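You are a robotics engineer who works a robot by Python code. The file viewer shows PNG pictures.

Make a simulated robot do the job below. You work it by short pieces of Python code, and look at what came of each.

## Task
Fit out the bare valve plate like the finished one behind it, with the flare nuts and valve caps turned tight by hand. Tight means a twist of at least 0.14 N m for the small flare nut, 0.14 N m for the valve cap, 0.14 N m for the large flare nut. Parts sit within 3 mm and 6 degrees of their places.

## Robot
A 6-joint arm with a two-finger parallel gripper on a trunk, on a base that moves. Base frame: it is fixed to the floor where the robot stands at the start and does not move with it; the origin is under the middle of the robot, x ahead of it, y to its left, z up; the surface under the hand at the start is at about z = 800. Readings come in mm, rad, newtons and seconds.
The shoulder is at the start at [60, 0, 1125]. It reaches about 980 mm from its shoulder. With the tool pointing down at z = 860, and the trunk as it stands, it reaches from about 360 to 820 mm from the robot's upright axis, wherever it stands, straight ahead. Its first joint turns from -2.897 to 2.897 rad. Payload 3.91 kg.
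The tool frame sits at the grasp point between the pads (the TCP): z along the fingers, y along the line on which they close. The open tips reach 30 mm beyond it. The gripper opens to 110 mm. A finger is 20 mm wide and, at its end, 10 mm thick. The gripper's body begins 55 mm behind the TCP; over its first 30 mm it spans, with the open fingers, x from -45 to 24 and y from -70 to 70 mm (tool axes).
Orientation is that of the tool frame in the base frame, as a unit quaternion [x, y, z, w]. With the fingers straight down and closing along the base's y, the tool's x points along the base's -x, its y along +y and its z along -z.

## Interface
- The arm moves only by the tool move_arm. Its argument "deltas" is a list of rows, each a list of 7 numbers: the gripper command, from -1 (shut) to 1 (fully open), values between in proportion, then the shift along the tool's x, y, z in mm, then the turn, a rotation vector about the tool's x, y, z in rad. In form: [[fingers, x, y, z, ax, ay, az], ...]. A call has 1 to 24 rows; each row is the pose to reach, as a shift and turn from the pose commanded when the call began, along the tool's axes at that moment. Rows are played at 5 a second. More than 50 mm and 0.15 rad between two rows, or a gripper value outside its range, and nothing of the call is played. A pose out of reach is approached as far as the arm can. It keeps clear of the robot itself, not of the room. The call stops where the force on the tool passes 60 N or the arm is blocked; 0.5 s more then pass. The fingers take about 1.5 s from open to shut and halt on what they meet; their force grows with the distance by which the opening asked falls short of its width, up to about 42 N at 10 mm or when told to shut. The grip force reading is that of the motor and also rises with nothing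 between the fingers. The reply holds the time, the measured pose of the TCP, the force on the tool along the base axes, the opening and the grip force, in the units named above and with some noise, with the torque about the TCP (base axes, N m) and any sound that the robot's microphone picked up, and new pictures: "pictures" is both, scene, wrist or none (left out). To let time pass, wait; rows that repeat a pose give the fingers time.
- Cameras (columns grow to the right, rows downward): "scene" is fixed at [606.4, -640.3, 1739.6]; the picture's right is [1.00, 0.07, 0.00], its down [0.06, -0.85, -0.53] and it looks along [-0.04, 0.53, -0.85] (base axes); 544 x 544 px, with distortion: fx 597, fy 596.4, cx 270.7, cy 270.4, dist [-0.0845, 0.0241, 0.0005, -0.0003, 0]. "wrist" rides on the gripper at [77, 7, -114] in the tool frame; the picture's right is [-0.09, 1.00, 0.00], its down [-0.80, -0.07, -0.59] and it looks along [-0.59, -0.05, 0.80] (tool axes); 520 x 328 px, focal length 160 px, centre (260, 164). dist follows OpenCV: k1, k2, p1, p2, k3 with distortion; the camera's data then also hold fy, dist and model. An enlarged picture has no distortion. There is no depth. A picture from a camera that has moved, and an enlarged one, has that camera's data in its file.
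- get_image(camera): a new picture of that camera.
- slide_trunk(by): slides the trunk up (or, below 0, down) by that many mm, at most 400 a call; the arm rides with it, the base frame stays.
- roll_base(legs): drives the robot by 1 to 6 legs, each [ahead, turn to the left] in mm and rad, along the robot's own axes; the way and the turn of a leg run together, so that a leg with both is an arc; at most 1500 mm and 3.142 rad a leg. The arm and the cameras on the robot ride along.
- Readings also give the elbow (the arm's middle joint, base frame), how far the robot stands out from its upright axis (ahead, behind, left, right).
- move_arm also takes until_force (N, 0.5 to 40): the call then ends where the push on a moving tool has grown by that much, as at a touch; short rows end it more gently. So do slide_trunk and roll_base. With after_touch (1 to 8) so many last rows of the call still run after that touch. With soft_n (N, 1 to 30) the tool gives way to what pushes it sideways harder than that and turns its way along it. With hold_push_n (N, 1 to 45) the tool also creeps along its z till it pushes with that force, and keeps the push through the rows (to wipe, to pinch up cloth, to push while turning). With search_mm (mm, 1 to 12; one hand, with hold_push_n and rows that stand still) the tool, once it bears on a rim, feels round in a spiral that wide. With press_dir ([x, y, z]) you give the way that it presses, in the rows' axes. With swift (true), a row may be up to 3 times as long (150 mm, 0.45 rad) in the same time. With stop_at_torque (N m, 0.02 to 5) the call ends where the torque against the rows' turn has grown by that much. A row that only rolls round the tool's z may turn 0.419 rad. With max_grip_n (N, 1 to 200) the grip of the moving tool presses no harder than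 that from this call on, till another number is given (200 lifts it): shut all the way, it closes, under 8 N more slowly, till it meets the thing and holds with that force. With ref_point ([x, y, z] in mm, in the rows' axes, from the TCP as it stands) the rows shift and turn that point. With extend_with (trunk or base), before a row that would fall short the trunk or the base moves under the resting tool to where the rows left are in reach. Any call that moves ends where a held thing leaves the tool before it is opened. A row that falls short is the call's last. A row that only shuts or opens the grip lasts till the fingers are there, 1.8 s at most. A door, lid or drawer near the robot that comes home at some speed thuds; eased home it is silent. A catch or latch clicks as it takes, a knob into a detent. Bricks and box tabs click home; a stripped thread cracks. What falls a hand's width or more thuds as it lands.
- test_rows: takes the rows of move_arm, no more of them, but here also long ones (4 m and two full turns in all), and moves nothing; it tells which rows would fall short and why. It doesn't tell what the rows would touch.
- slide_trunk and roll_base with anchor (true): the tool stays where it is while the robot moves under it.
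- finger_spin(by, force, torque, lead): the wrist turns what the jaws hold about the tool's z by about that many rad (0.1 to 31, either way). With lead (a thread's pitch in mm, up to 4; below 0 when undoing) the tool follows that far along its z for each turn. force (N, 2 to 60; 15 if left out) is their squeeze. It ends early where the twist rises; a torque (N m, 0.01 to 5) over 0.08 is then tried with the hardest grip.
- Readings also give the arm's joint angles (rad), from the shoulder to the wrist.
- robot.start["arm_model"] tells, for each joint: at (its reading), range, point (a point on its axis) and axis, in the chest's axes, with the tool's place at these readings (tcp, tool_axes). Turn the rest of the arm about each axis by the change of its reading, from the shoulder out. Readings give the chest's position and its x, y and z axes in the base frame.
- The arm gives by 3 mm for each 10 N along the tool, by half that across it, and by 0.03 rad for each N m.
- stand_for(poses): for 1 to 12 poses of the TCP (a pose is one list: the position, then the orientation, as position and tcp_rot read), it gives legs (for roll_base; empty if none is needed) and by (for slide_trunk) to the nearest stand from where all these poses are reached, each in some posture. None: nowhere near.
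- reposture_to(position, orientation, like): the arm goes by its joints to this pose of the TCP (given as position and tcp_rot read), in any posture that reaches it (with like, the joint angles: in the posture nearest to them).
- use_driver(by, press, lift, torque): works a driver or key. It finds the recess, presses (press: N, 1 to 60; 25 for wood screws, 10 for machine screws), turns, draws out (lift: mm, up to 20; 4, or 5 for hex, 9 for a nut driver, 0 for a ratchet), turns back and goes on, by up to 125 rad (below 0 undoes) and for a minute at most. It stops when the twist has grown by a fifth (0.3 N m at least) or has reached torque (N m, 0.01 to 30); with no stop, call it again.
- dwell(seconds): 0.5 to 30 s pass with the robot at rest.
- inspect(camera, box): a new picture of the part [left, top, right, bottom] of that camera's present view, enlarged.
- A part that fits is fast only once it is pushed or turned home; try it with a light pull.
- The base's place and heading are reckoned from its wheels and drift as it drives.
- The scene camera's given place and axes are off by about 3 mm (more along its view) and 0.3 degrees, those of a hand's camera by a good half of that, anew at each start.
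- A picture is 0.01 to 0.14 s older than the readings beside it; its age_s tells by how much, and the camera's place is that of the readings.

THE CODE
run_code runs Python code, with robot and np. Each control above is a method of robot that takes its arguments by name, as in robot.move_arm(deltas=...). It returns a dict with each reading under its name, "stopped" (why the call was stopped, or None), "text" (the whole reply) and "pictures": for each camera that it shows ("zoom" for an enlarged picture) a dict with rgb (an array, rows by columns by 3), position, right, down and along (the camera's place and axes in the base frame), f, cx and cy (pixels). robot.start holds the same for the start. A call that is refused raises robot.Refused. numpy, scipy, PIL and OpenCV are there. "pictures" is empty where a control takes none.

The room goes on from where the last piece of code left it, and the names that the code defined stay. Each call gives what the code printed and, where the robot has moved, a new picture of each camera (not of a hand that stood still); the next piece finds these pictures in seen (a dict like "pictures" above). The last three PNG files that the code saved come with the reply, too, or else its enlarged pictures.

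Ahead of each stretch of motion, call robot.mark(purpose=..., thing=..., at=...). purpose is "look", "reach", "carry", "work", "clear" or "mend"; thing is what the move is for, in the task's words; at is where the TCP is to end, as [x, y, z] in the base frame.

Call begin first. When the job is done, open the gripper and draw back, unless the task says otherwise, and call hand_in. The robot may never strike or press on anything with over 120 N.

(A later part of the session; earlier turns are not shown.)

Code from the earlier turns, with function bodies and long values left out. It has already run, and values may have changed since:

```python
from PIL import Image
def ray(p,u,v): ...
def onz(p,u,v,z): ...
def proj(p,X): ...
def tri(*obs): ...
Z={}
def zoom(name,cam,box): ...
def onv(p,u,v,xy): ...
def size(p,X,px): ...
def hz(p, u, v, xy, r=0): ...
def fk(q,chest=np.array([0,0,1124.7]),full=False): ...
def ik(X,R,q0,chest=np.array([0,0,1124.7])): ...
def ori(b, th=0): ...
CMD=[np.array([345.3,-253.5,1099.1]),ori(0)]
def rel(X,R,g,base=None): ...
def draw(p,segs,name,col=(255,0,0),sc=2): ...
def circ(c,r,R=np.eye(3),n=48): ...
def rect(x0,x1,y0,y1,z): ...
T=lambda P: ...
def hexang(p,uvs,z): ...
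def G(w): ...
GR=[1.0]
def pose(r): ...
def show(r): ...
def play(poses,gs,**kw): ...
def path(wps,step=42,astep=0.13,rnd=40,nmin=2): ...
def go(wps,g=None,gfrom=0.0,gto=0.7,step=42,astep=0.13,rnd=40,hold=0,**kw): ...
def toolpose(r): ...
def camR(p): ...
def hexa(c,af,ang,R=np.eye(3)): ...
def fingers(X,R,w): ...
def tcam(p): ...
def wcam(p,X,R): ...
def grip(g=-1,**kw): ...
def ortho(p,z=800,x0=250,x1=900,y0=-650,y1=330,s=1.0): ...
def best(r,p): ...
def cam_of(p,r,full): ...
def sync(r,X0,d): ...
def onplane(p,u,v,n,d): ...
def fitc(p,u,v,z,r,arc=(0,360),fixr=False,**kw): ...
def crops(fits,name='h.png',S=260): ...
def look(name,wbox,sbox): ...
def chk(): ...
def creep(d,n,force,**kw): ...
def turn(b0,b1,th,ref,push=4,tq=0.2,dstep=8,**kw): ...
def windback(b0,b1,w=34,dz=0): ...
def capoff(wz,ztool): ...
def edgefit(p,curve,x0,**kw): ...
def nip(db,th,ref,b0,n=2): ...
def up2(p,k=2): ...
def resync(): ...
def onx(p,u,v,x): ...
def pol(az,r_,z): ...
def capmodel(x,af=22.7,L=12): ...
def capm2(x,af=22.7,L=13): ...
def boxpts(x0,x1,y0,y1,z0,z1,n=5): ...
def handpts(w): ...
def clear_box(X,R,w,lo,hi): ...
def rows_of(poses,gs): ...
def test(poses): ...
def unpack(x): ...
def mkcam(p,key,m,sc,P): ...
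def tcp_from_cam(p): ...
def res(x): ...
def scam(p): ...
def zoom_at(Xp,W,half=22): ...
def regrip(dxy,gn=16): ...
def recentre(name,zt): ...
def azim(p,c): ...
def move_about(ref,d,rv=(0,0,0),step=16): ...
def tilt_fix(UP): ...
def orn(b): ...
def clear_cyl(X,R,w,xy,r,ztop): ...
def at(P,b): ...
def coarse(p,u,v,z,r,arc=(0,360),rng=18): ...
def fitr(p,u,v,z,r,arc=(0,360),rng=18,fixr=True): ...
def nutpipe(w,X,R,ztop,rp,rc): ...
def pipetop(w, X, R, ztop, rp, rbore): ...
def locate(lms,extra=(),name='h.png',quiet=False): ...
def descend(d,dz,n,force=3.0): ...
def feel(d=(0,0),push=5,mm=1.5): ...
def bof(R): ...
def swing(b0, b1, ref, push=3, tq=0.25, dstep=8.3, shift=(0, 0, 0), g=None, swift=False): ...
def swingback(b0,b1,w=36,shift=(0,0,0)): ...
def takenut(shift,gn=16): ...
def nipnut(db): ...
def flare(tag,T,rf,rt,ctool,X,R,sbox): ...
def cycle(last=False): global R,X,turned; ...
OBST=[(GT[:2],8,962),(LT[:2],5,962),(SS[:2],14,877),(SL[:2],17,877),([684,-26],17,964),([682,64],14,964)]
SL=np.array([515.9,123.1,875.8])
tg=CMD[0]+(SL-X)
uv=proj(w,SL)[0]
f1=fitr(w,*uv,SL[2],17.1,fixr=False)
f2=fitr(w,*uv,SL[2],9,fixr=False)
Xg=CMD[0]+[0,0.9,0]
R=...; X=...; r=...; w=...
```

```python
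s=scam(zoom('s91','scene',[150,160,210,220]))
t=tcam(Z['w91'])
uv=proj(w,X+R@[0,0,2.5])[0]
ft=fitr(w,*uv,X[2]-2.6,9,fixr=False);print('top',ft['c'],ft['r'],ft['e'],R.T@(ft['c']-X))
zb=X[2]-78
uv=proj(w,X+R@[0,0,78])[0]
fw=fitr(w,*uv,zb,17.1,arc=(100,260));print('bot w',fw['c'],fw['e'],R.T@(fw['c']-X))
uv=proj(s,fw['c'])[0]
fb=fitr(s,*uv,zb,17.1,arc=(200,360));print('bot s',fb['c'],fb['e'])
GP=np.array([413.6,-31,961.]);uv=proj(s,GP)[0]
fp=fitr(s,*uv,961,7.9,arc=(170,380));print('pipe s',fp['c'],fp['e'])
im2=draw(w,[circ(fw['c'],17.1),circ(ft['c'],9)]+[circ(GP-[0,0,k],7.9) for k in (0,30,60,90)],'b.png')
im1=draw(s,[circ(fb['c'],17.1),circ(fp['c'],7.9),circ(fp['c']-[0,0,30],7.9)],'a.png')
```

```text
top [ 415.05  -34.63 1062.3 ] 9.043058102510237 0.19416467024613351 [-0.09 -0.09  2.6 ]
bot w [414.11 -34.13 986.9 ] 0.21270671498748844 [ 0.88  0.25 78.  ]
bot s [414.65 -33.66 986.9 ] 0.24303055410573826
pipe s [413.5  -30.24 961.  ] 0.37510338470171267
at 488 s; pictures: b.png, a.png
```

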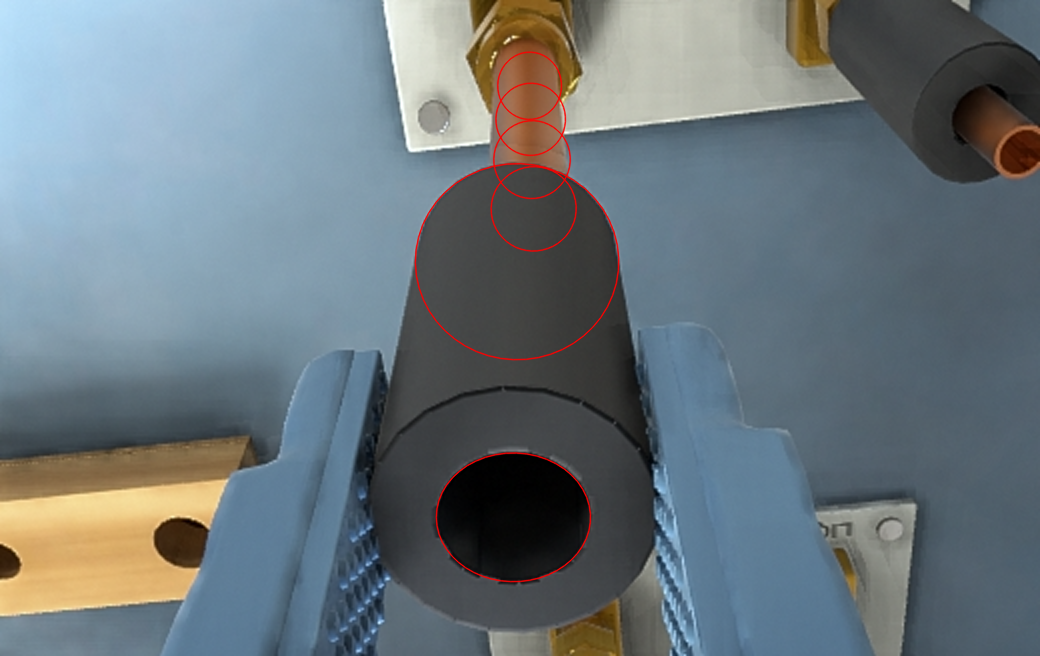

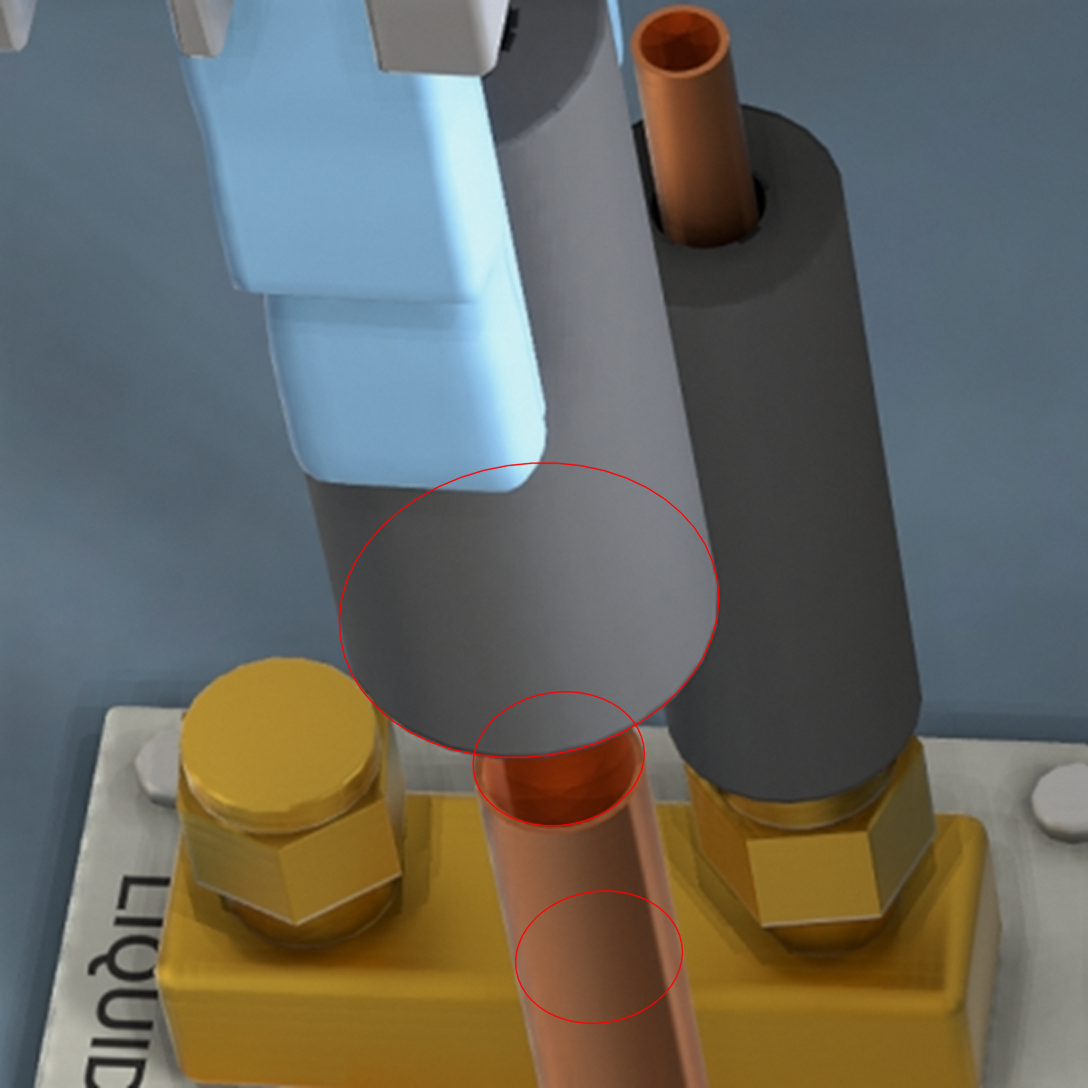

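```python
def sleevecheck(nm):
    global X,R,w,s
    X,R,w,s=look(nm,[215,85,305,142],[152,165,212,225]);s=scam(s)
    zb=X[2]-78;uv=proj(w,X+R@[0.88,0.25,78])[0]
    fw=fitr(w,*uv,zb,17.1,arc=(100,260));print('bot w',fw['c'],fw['e'],R.T@(fw['c']-X))
    uv=proj(s,fw['c'])[0]
    fb=fitr(s,*uv,zb,17.1,arc=(200,360));print('bot s',fb['c'],fb['e'])
    draw(w,[circ(fw['c'],17.1)]+[circ(GP-[0,0,k],7.9) for k in (0,30,60,90)],'b.png')
    draw(s,[circ(fb['c'],17.1)]+[circ(GP-[0,0,k],7.9) for k in (0,30,60)],'a.png')
r=go([(CMD[0]+[-0.6,1.2,-22],CMD[1])],step=15,hold=1)
sleevecheck('92')
```

```text
t 488.6 pos [ 412.7  -30.7 1043.9] err [-0.5 -0.9 -0.1] rot err(mrad) [-2.  0. -2.] F [0.1, 0.7, 0.6] T [0.0, 0.02, -0.01] w 32.4 gf 6.1 stop None
best [ 413.12  -31.28 1043.28] read [ 412.7  -30.7 1043.9] cam [ 413.55  -31.85 1042.65] cmd [ 413.2  -29.8 1044. ]
bot w [412.31 -31.11 965.28] 0.3125060270781941 [ 0.85  0.28 78.  ]
bot s [411.95 -30.88 965.28] 0.242396371760551
at 489 s; pictures: scene, wrist, b.png, a.png
```

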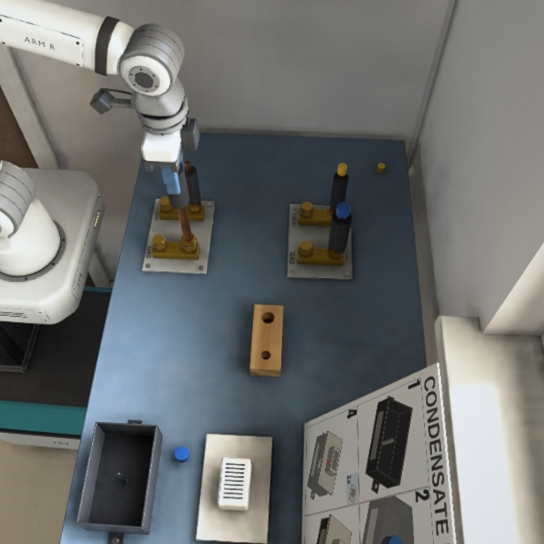

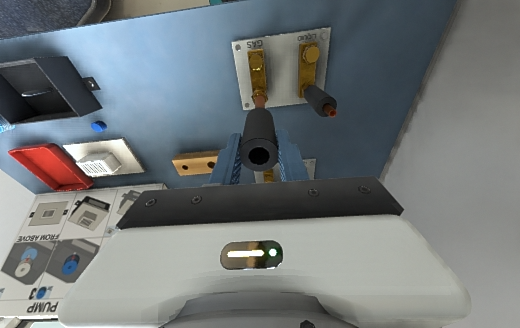

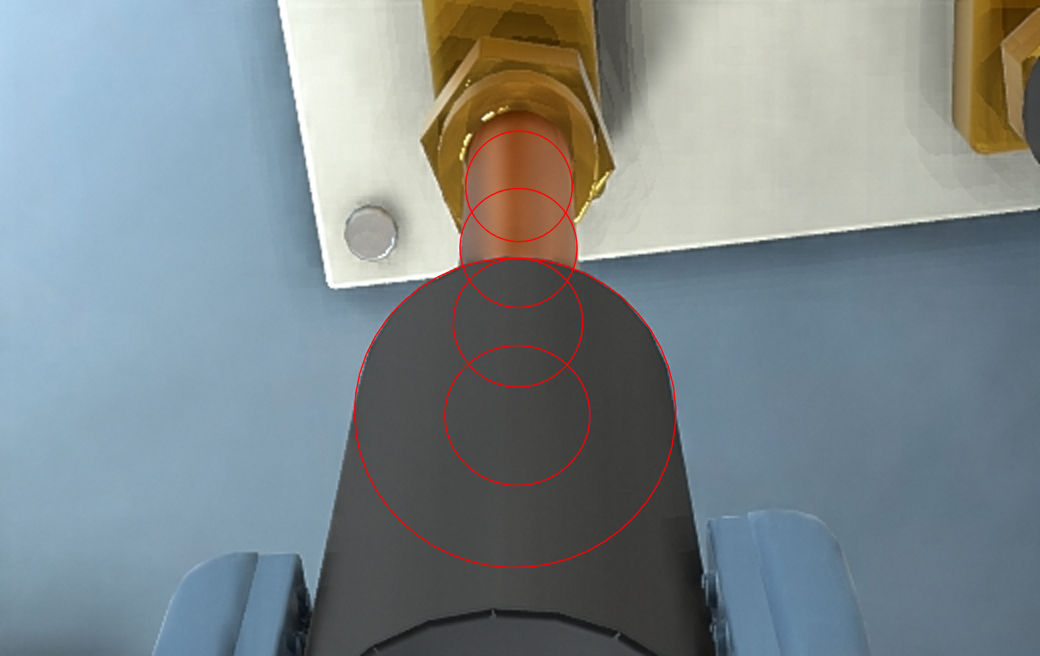

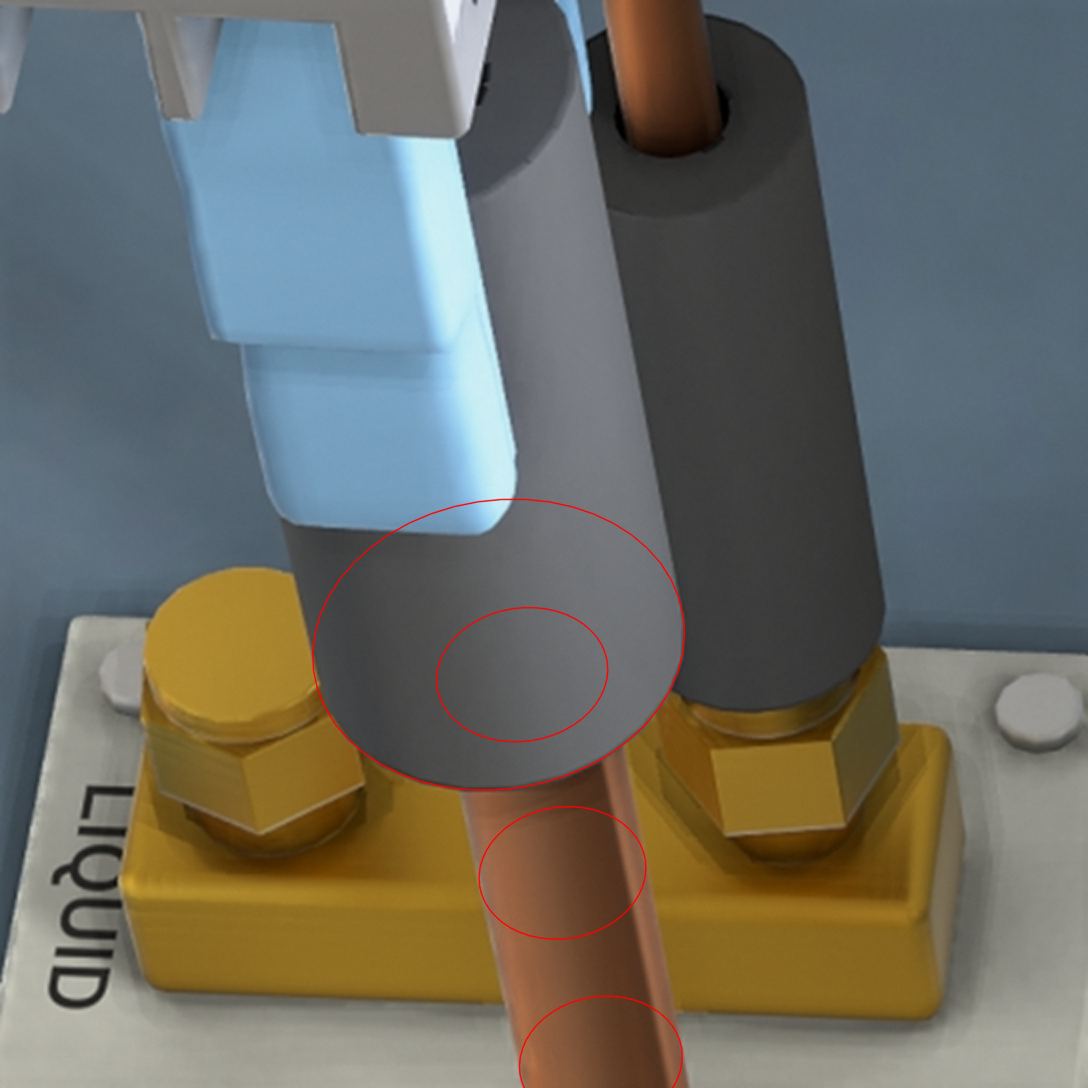

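```python
r=descend((1.6,0.1),15,8,force=2.5)
```

```text
t 490.6 pos [ 416.2  -29.  1029.4] err [1.4 0.7 0.4] rot err(mrad) [-2.  0. -2.] F [0.8, 0.2, -0.1] T [0.02, -0.01, 0.0] w 32.4 gf 6.7 stop None
at 491 s; pictures: scene, wrist
```

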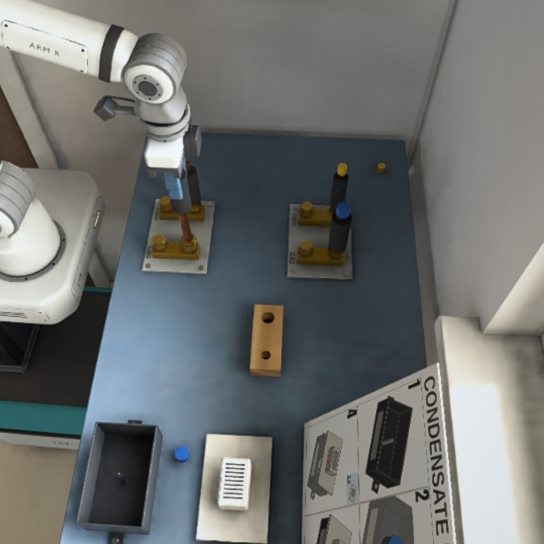

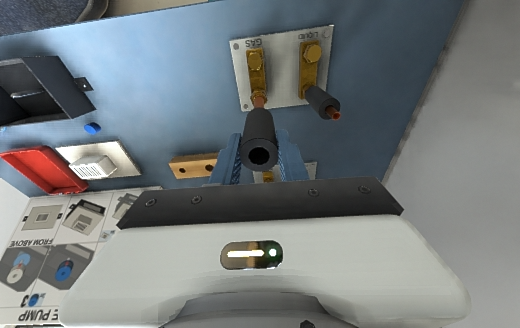

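```python
sleevecheck('93')
uv=proj(wcam(zoom('w93b','wrist',[205,85,315,175]),X,R),X+R@[0,0,2.6])[0];w2=wcam(Z['w93b'],X,R)
ft=fitr(w2,*uv,X[2]-2.6,9,fixr=False);print('top',ft['c'],ft['r'],ft['e'],R.T@(ft['c']-X))
```

```text
best [ 415.16  -29.78 1029.87] read [ 416.2  -29.  1029.4] cam [ 414.13  -30.55 1030.34] cmd [ 414.8  -29.7 1029. ]
bot w [414.34 -29.56 951.87] 0.27351532611012996 [ 0.85  0.28 78.  ]
bot s [413.85 -30.28 951.87] 0.15742459909765996
top [ 415.24  -29.88 1027.27] 9.028852587425561 0.1901495649561945 [-0.08 -0.1   2.6 ]
at 491 s; pictures: b.png, a.png
```

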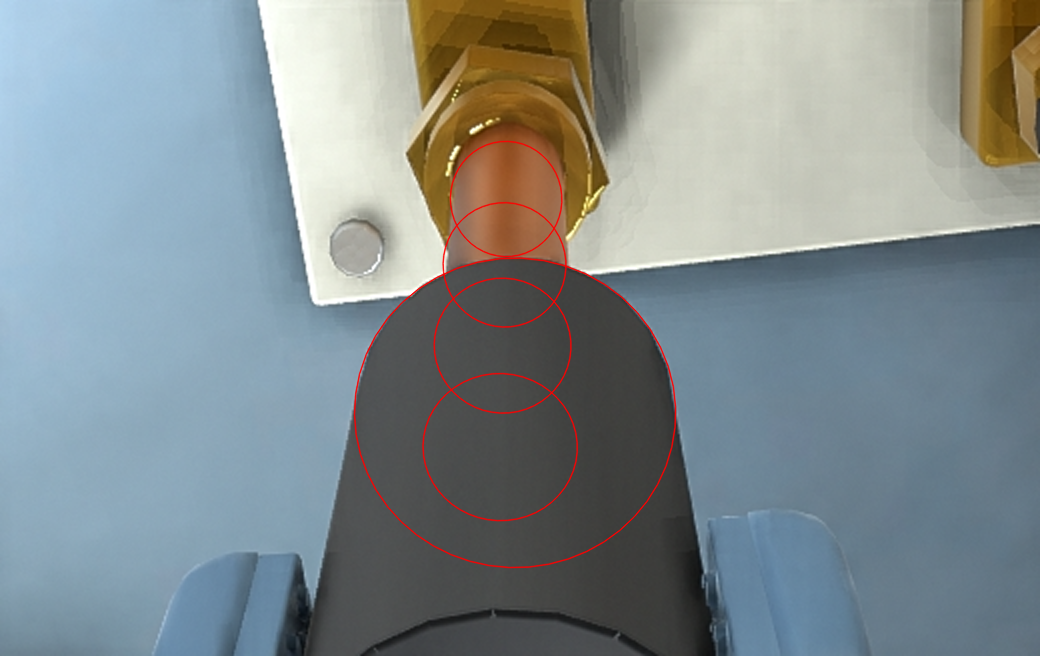

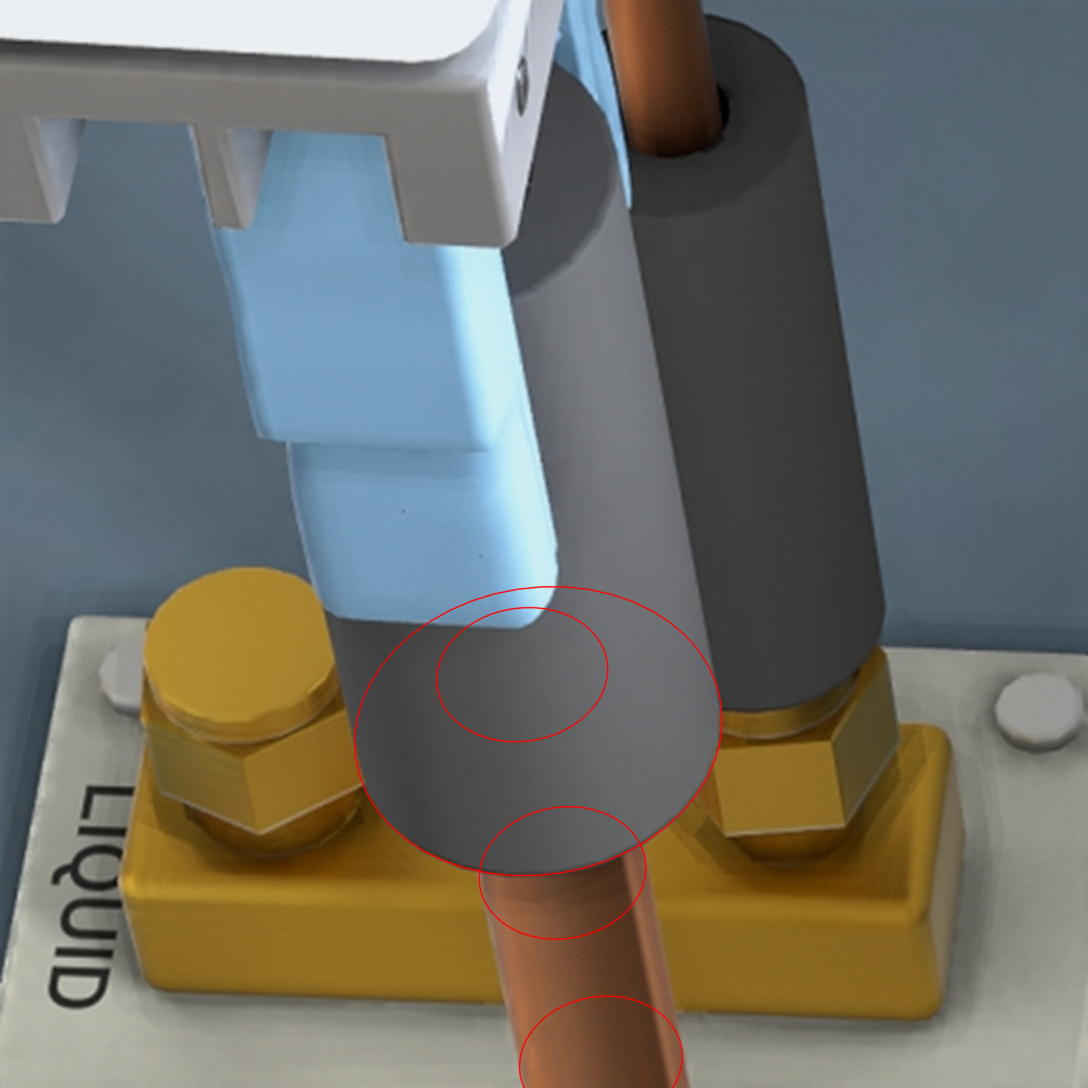

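```python
X0=CMD[0].copy();zs=list(np.arange(X0[2]-5,943,-5))+[941.5,939.5,938,936.5,935,933.5]
print(len(zs))
ps=[(np.array([X0[0]-0.7*min(1,(k+1)/6),X0[1]-1.0*min(1,(k+1)/6),z]),CMD[1]) for k,z in enumerate(zs)]
r=play(ps,[GR[0]]*len(ps),until_force=3.5)
if r['stopped']: sync(r,ps[-1][0],[0,0,-1])
show(r)
X,R,w,s=look('94',[205,85,315,175],[160,200,220,260])
```

```text
23
t 495.6 pos [413.6 -32.6 936.4] err [-0.5 -1.9  0. ] rot err(mrad) [-2.  0. -2.] F [0.3, -0.2, 0.0] T [-0.01, -0.05, 0.01] w 32.4 gf 6.4 stop stopped in row 23: the force on the tool changed by as much as was asked; the commanded pose now lies on the row's line, as far along as the tool got
best [413.43 -31.74 936.87] read [413.6 -32.6 936.4] cam [413.26 -30.88 937.33] cmd [414.1 -30.7 936.4]
at 496 s; pictures: scene, wrist, 722_zoom.png, 723_zoom.png
```

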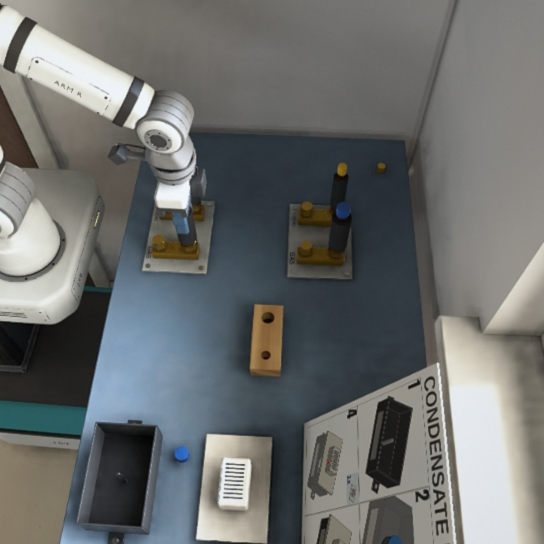

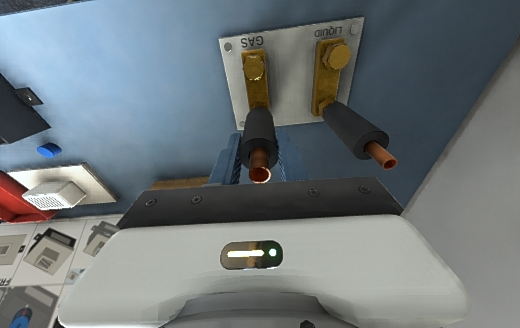

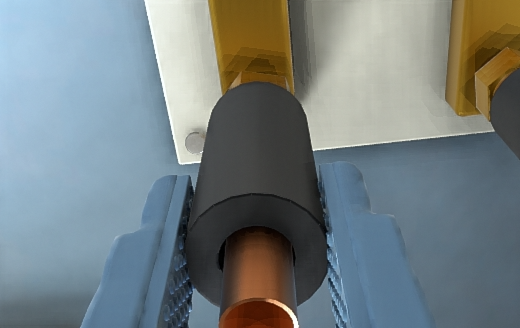

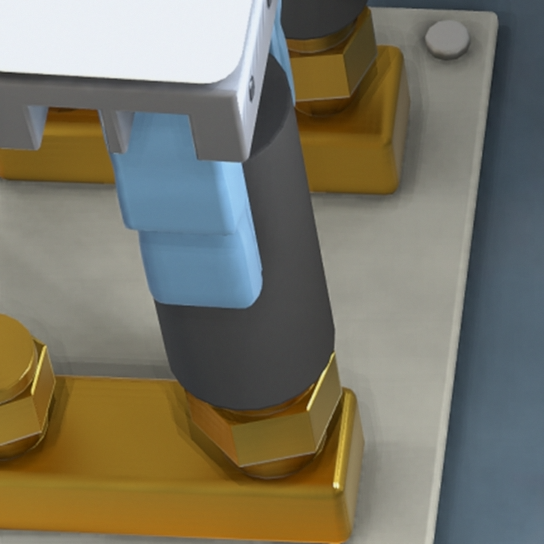

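```python
a=zoom('sb','scene',[162,434,202,474]);b=zoom('sy','scene',[361,148,401,188]);c=zoom('sf','scene',[310,155,380,225])
d=zoom('wb','wrist',[20,132,80,170])
Image.fromarray(np.hstack([a['rgb'],b['rgb']])).save('a.png');Image.fromarray(c['rgb']).resize((1088,1088),Image.BICUBIC).save('b.png');Image.fromarray(d['rgb']).save('c.png')
X94,R94=X.copy(),R.copy()
print(OBST if len(str(OBST))<1500 else 'long')
```

```text
[(array([413.83, -31.19]), 8, 962), (array([412.1,  59.1]), 5, 962), (array([507.1,  66.4]), 14, 877), (array([514.7, 126.1]), 17, 877), ([684, -26], 17, 964), ([682, 64], 14, 964)]
at 496 s; pictures: a.png, b.png, c.png
```

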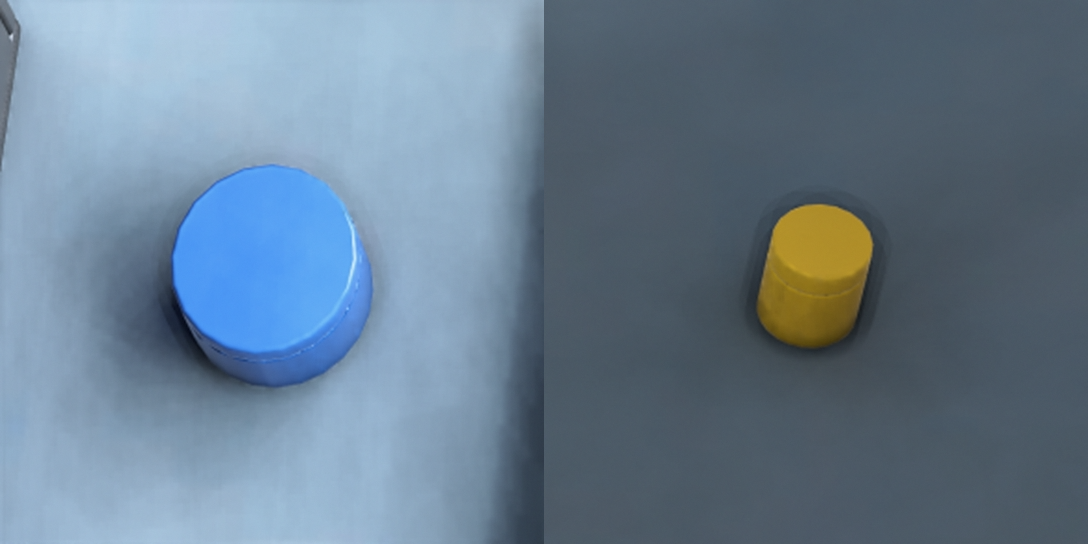

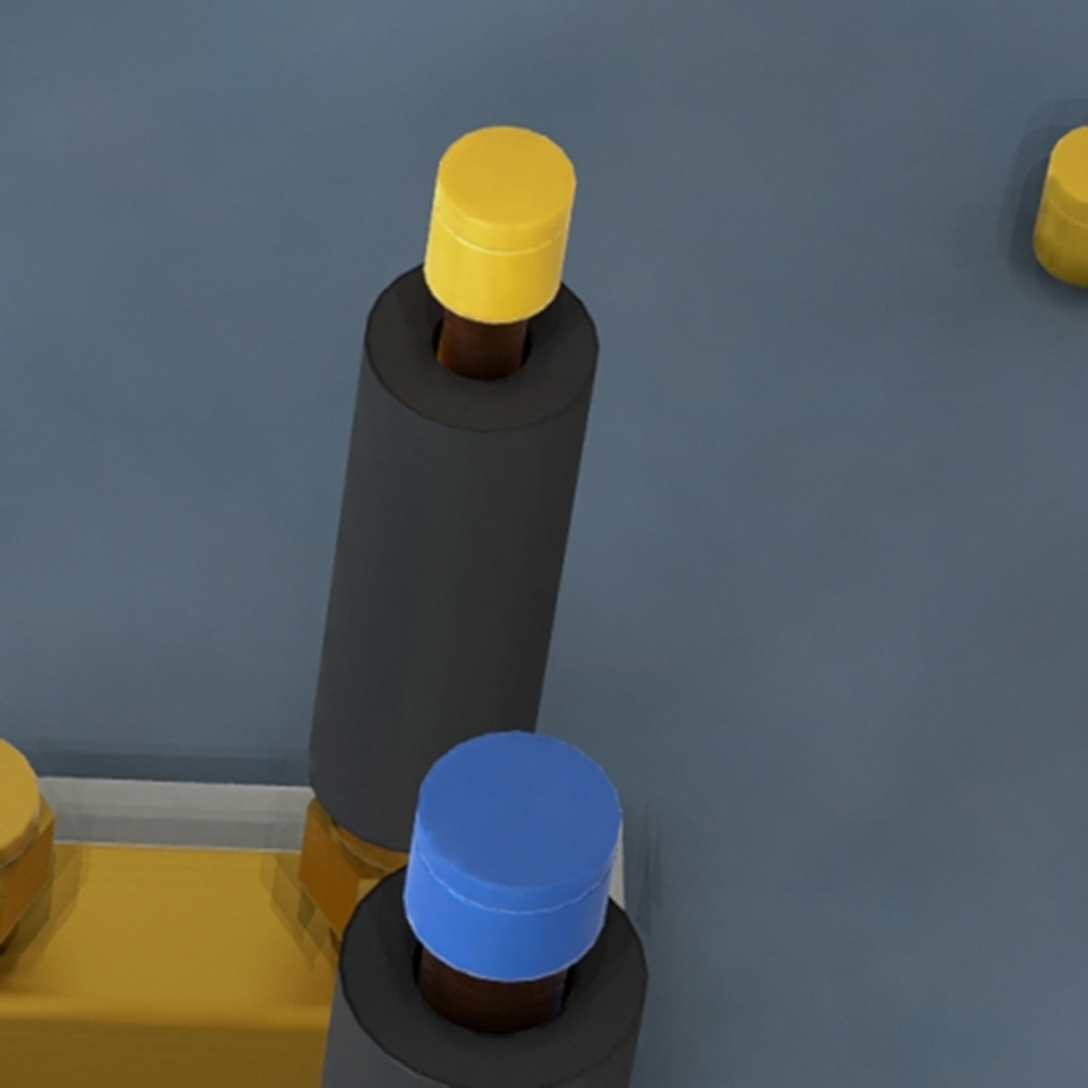

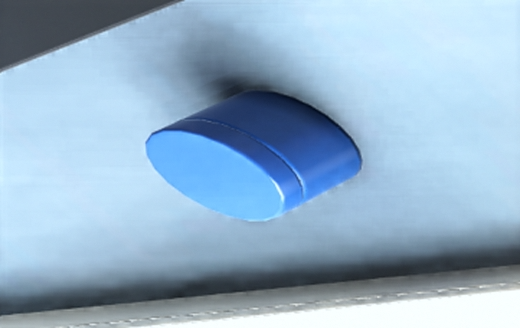

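```python
sb_,sy_,sf_=scam(Z['sb']),scam(Z['sy']),scam(Z['sf'])
fs=[]
def ff(p,u,v,z,r,**k):
    f=fitc(p,u,v,z,r,**k);print(f['c'],round(f['r'],2),round(f['e'],2));fs.append(f);return f
bt=ff(sb_,265,258,816.5,11);bb=ff(sb_,283,295,800.5,11,arc=(250,380))
yt=ff(sy_,278,241,816.5,8);yb=ff(sy_,264,310,800.5,8,arc=(180,340))
fy=ff(sf_,253,88,965,8);fbl=ff(sf_,260,405,965,11)
fy2=ff(sf_,247,136,949,8,arc=(180,350));fb2=ff(sf_,253,450,949,11,arc=(180,350))
fys=ff(sf_,241,172,934.3,13.6,arc=(160,380));fbs=ff(sf_,247,487,934.3,17,arc=(300,400))
crops(fs)
```

```text
[ 451.11 -406.08  816.5 ] 10.67 0.25
[ 450.88 -405.97  800.5 ] 10.87 0.16
[777.25 205.6  816.5 ] 7.69 0.14
[777.33 206.03 800.5 ] 7.73 0.15
[682.05  63.42 965.  ] 7.68 0.13
[683.77 -26.28 965.  ] 10.79 0.22
[682.05  63.69 949.  ] 7.78 0.12
[683.72 -26.18 949.  ] 10.93 0.12
[682.27  65.87 934.3 ] 13.46 0.2
[683.81 -24.46 934.3 ] 17.12 0.14
at 496 s; pictures: h.png
```

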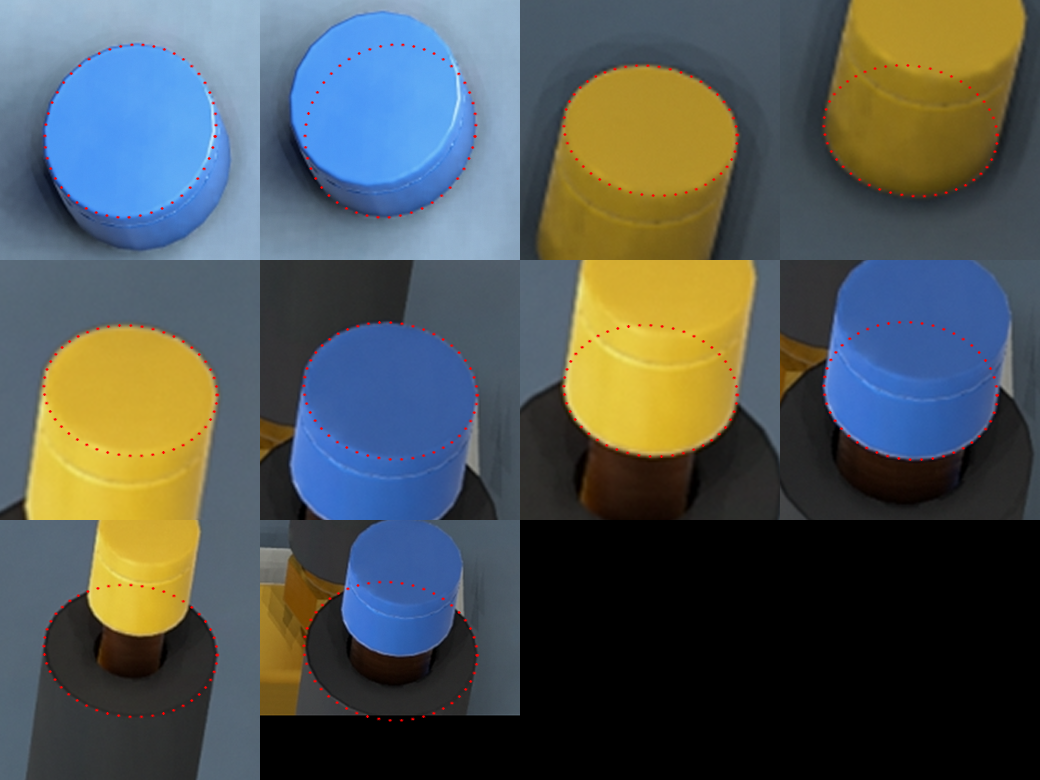

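```python
s91=scam(Z['s91']);fs=[]
uv=proj(s91,[412,59,934.5])[0]
f=ff(s91,*uv,934.3,13.5,arc=(-100,90),fixr=True)
f=ff(s91,*proj(s91,[412,59,859])[0],859,13.5,arc=(240,360),fixr=True)
f=ff(s91,*proj(s91,[412,59,961])[0],961,4.76,fixr=True)
f=ff(sf_,241,172,934.3,13.5,arc=(160,380),fixr=True)
f=ff(sf_,*proj(sf_,[682.3,64,860])[0],859,13.5,arc=(180,270),fixr=True)
crops(fs)
c=zoom('sf2','scene',[305,195,365,265]);Image.fromarray(c['rgb']).resize((c['rgb'].shape[1]*2,c['rgb'].shape[0]*2),Image.BICUBIC).save('b.png')
```

```text
[411.48  60.9  934.3 ] 13.5 0.16
[411.97  58.85 859.  ] 13.5 0.18
[411.93  58.72 961.  ] 4.76 0.41
[682.28  65.91 934.3 ] 13.5 0.21
[682.1   63.63 859.  ] 13.5 0.15
at 496 s; pictures: h.png, b.png
```

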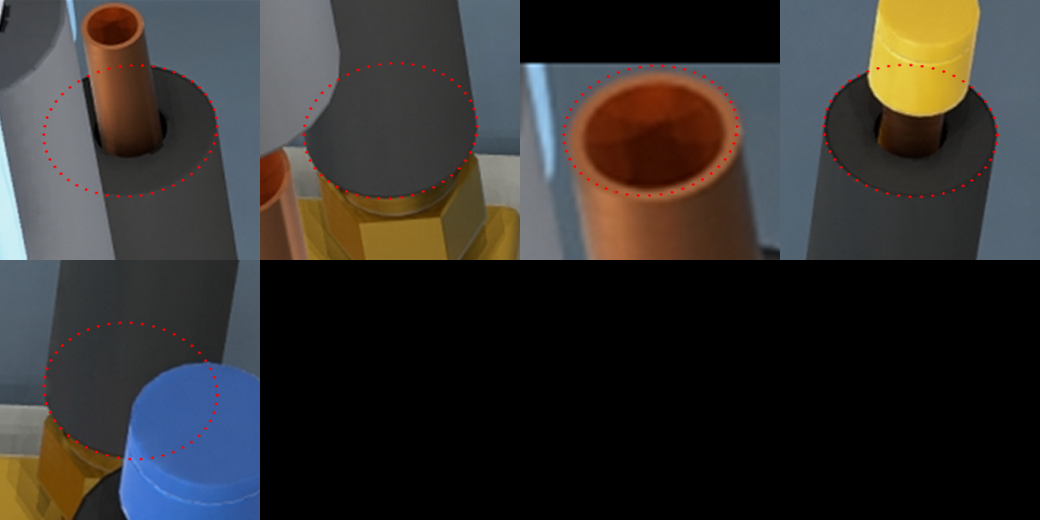

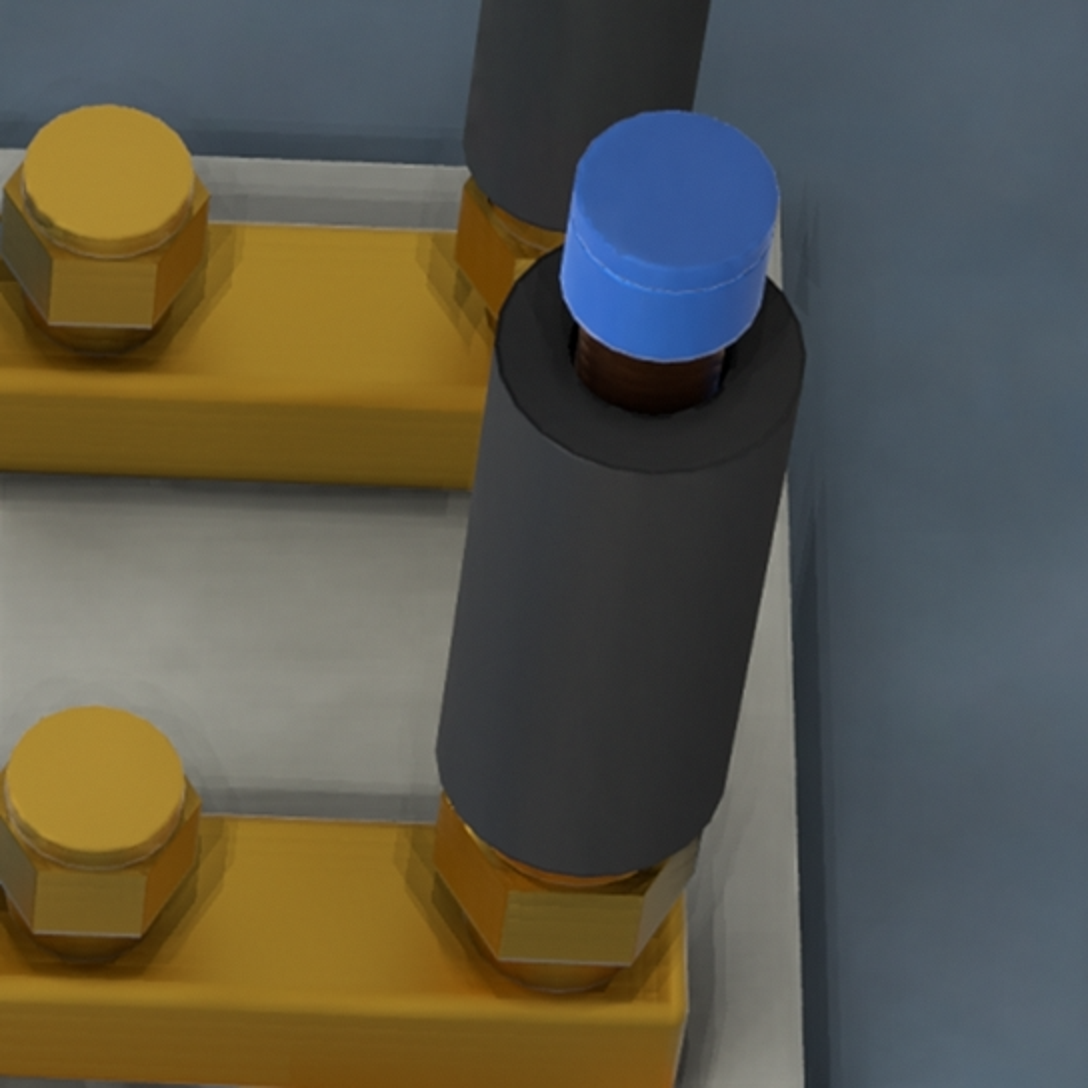

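```python
import inspect as _i
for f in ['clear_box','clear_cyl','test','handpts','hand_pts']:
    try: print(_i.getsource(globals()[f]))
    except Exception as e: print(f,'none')
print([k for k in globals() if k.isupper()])
BC=np.array([451.0,-406.0,816.5]);YC=np.array([777.3,205.8,816.5])
print(test([([462,-34,945],ori(0)),([451,-406,880],ori(0)),([451,-406,833],ori(0))]))
print(test([([462,60,1010],ori(0)),([600,170,1000],ori(0)),([777,206,890],ori(0)),([777,206,833],ori(0))]))
```

```text
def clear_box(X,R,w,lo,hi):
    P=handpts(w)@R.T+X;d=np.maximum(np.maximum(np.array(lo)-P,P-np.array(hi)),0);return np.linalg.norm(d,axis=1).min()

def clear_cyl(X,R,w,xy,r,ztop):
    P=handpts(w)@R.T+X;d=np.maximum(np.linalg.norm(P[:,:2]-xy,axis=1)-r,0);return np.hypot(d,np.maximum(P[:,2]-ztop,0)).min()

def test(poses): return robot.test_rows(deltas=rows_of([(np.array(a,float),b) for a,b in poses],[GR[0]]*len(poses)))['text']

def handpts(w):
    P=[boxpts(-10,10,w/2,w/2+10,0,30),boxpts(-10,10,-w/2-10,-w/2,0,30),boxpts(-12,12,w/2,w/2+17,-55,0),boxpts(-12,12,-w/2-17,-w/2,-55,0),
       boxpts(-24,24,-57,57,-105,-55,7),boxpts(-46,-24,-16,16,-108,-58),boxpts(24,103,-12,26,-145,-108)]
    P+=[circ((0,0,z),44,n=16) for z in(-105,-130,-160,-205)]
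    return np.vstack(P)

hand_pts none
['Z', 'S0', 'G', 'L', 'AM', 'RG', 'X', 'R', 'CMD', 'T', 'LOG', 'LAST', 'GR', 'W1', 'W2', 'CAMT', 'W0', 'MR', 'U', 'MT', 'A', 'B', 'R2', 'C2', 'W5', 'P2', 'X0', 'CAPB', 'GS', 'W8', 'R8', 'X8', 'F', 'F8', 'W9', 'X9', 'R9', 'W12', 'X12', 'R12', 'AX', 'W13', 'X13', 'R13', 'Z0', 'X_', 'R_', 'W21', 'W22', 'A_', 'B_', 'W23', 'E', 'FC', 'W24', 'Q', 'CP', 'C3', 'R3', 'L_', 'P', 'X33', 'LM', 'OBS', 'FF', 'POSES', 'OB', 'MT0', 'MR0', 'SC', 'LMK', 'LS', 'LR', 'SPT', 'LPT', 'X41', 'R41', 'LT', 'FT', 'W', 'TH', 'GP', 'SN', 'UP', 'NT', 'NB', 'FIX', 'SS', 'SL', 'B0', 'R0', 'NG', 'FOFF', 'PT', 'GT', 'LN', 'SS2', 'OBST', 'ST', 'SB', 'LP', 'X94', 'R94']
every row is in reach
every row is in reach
at 496 s; pictures: scene, wrist
```

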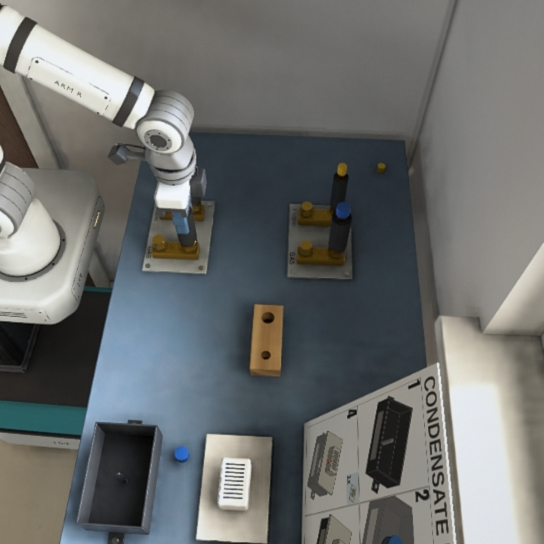

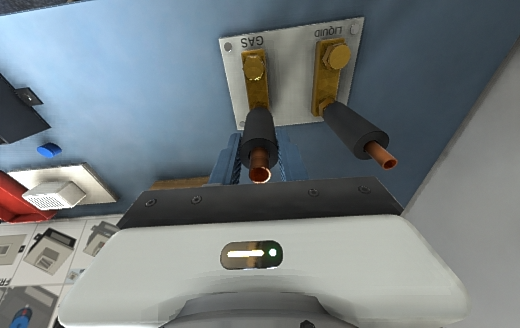

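```python
robot.mark(purpose='clear',thing='large foam sleeve',at=[462,-34,945])
r=grip(G(52))
robot.mark(purpose='reach',thing='blue end cap',at=[451,-406,833])
r=go([([468,-33,944],ori(0)),([455,-340,915],ori(0)),([BC[0],BC[1],868],ori(0))],g=G(38),gfrom=0.35,gto=0.85,step=42,rnd=22,hold=1)
X,R,w,s=look('95',[215,85,305,142],None)
uv=proj(w,BC)[0]
f1=fitr(w,*uv,BC[2],10.8,fixr=False);f2=fitr(w,*proj(w,f1['c']-[0,0,16])[0],800.5,10.9,arc=(100,260),rng=6)
print(f1['c'],f1['r'],f1['e'],f2['c'],f2['e']);crops([f1,f2])
```

```text
t 496.8 pos [413.6 -32.5 936.1] err [-0.5 -1.8 -0.3] rot err(mrad) [-2.  0. -2.] F [0.7, 0.0, 0.4] T [0.0, -0.01, -0.02] w 52.2 gf 0.1 stop None
t 499.9 pos [ 449.2 -406.   867.4] err [-1.8  0.  -0.6] rot err(mrad) [-2.  2. -2.] F [0.1, -0.4, 0.0] T [0.04, 0.01, 0.02] w 40.2 gf 0.1 stop None
best [ 449.76 -406.31  867.6 ] read [ 449.2 -406.   867.4] cam [ 450.32 -406.62  867.8 ] cmd [ 451. -406.  868.]
[ 451.85 -405.92  816.5 ] 10.54986611335758 0.21506642434475104 [ 451.93 -406.01  800.5 ] 0.34686415859049413
at 500 s; pictures: scene, wrist, h.png
```

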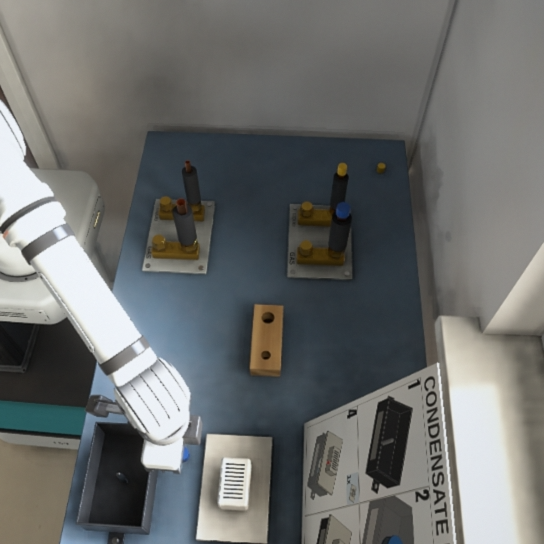

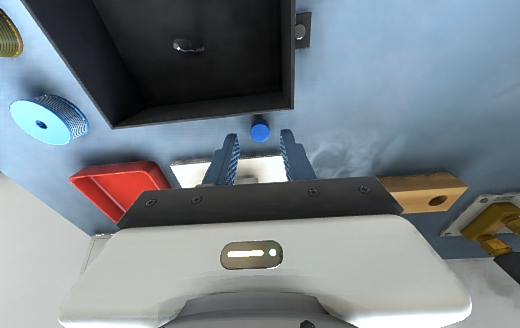

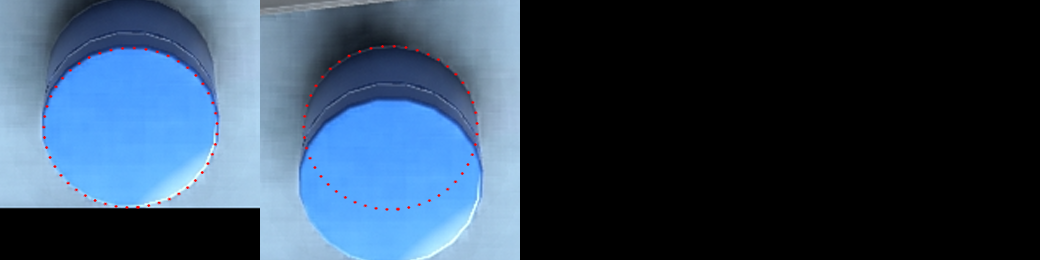

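```python
BC=np.array([451.6,-406,816.5])
r=go([([452.0,-405.8,833.6],ori(0))],g=G(33),step=18,hold=1)
X,R,w,s=look('96',[215,100,305,157],None)
uv=proj(w,BC)[0]
f1=fitr(w,*uv,BC[2],10.7,fixr=False);f2=fitr(w,*proj(w,f1['c']-[0,0,16])[0],800.5,10.9,arc=(100,260),rng=6)
print(f1['c'],f1['r'],f1['e'],f2['c'],f2['e'],R.T@(f1['c']-X));crops([f1,f2])
```

```text
t 501.6 pos [ 452.3 -406.6  835.2] err [ 0.3 -0.8  1.6] rot err(mrad) [0. 2. 0.] F [-0.3, -0.5, -0.2] T [-0.01, 0.01, -0.01] w 34.2 gf 0.0 stop None
best [ 452.5  -406.77  835.73] read [ 452.3 -406.6  835.2] cam [ 452.7  -406.94  836.26] cmd [ 452.  -405.8  833.6]
[ 452.58 -405.87  816.5 ] 10.547516396996265 0.16095657943557817 [ 452.57 -405.84  800.5 ] 0.17143237488511667 [-0.09  0.95 19.23]
at 502 s; pictures: scene, wrist, h.png
```

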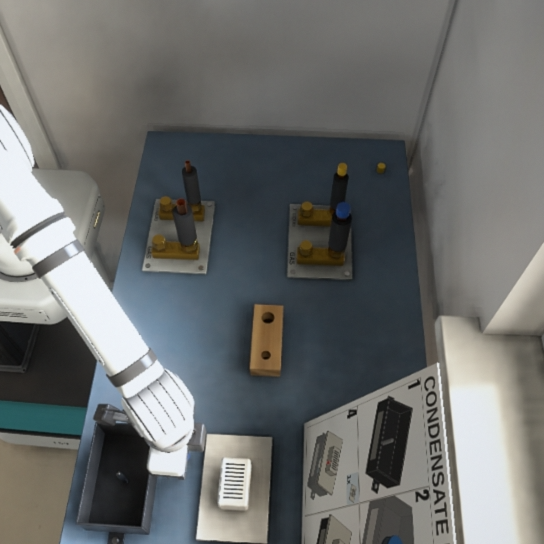

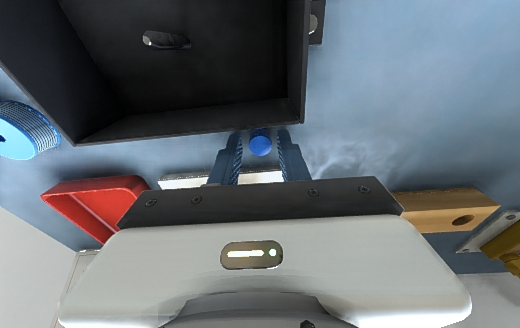

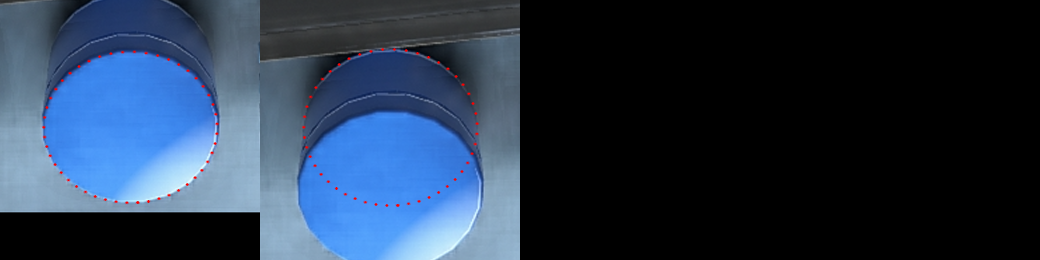

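```python
Xg=CMD[0]+[0,0.5,-1.3]
r=play([(Xg,CMD[1])]*3,[GR[0],-1,-1],max_grip_n=14);show(r)
X,R,w,s=look('97',[215,100,305,157],None)
uv=proj(w,BC)[0]
f1=fitr(w,*uv,BC[2],10.7,fixr=False);f2=fitr(w,*proj(w,f1['c']-[0,0,16])[0],800.5,10.9,arc=(120,240),rng=6)
print(f1['c'],f1['r'],f1['e'],f2['c'],f2['e'],R.T@(f1['c']-X),R.T@(f2['c']-X));crops([f1,f2]);Image.fromarray(w['rgb']).save('a.png')
```

```text
t 503.1 pos [ 450.3 -407.4  835.2] err [-1.7 -2.1  2.9] rot err(mrad) [0. 2. 0.] F [-0.4, 0.0, 0.5] T [0.0, -0.01, 0.0] w 21.5 gf 11.5 stop None
best [ 450.44 -406.86  835.68] read [ 450.3 -407.4  835.2] cam [ 450.58 -406.32  836.16] cmd [ 452.  -405.3  832.3]
[ 452.65 -406.82  816.5 ] 10.575443638432091 0.17012634052769293 [ 452.52 -406.83  800.5 ] 0.1359012532897978 [-2.25  0.06 19.17] [-2.15  0.07 35.17]
at 503 s; pictures: scene, wrist, h.png, a.png
```

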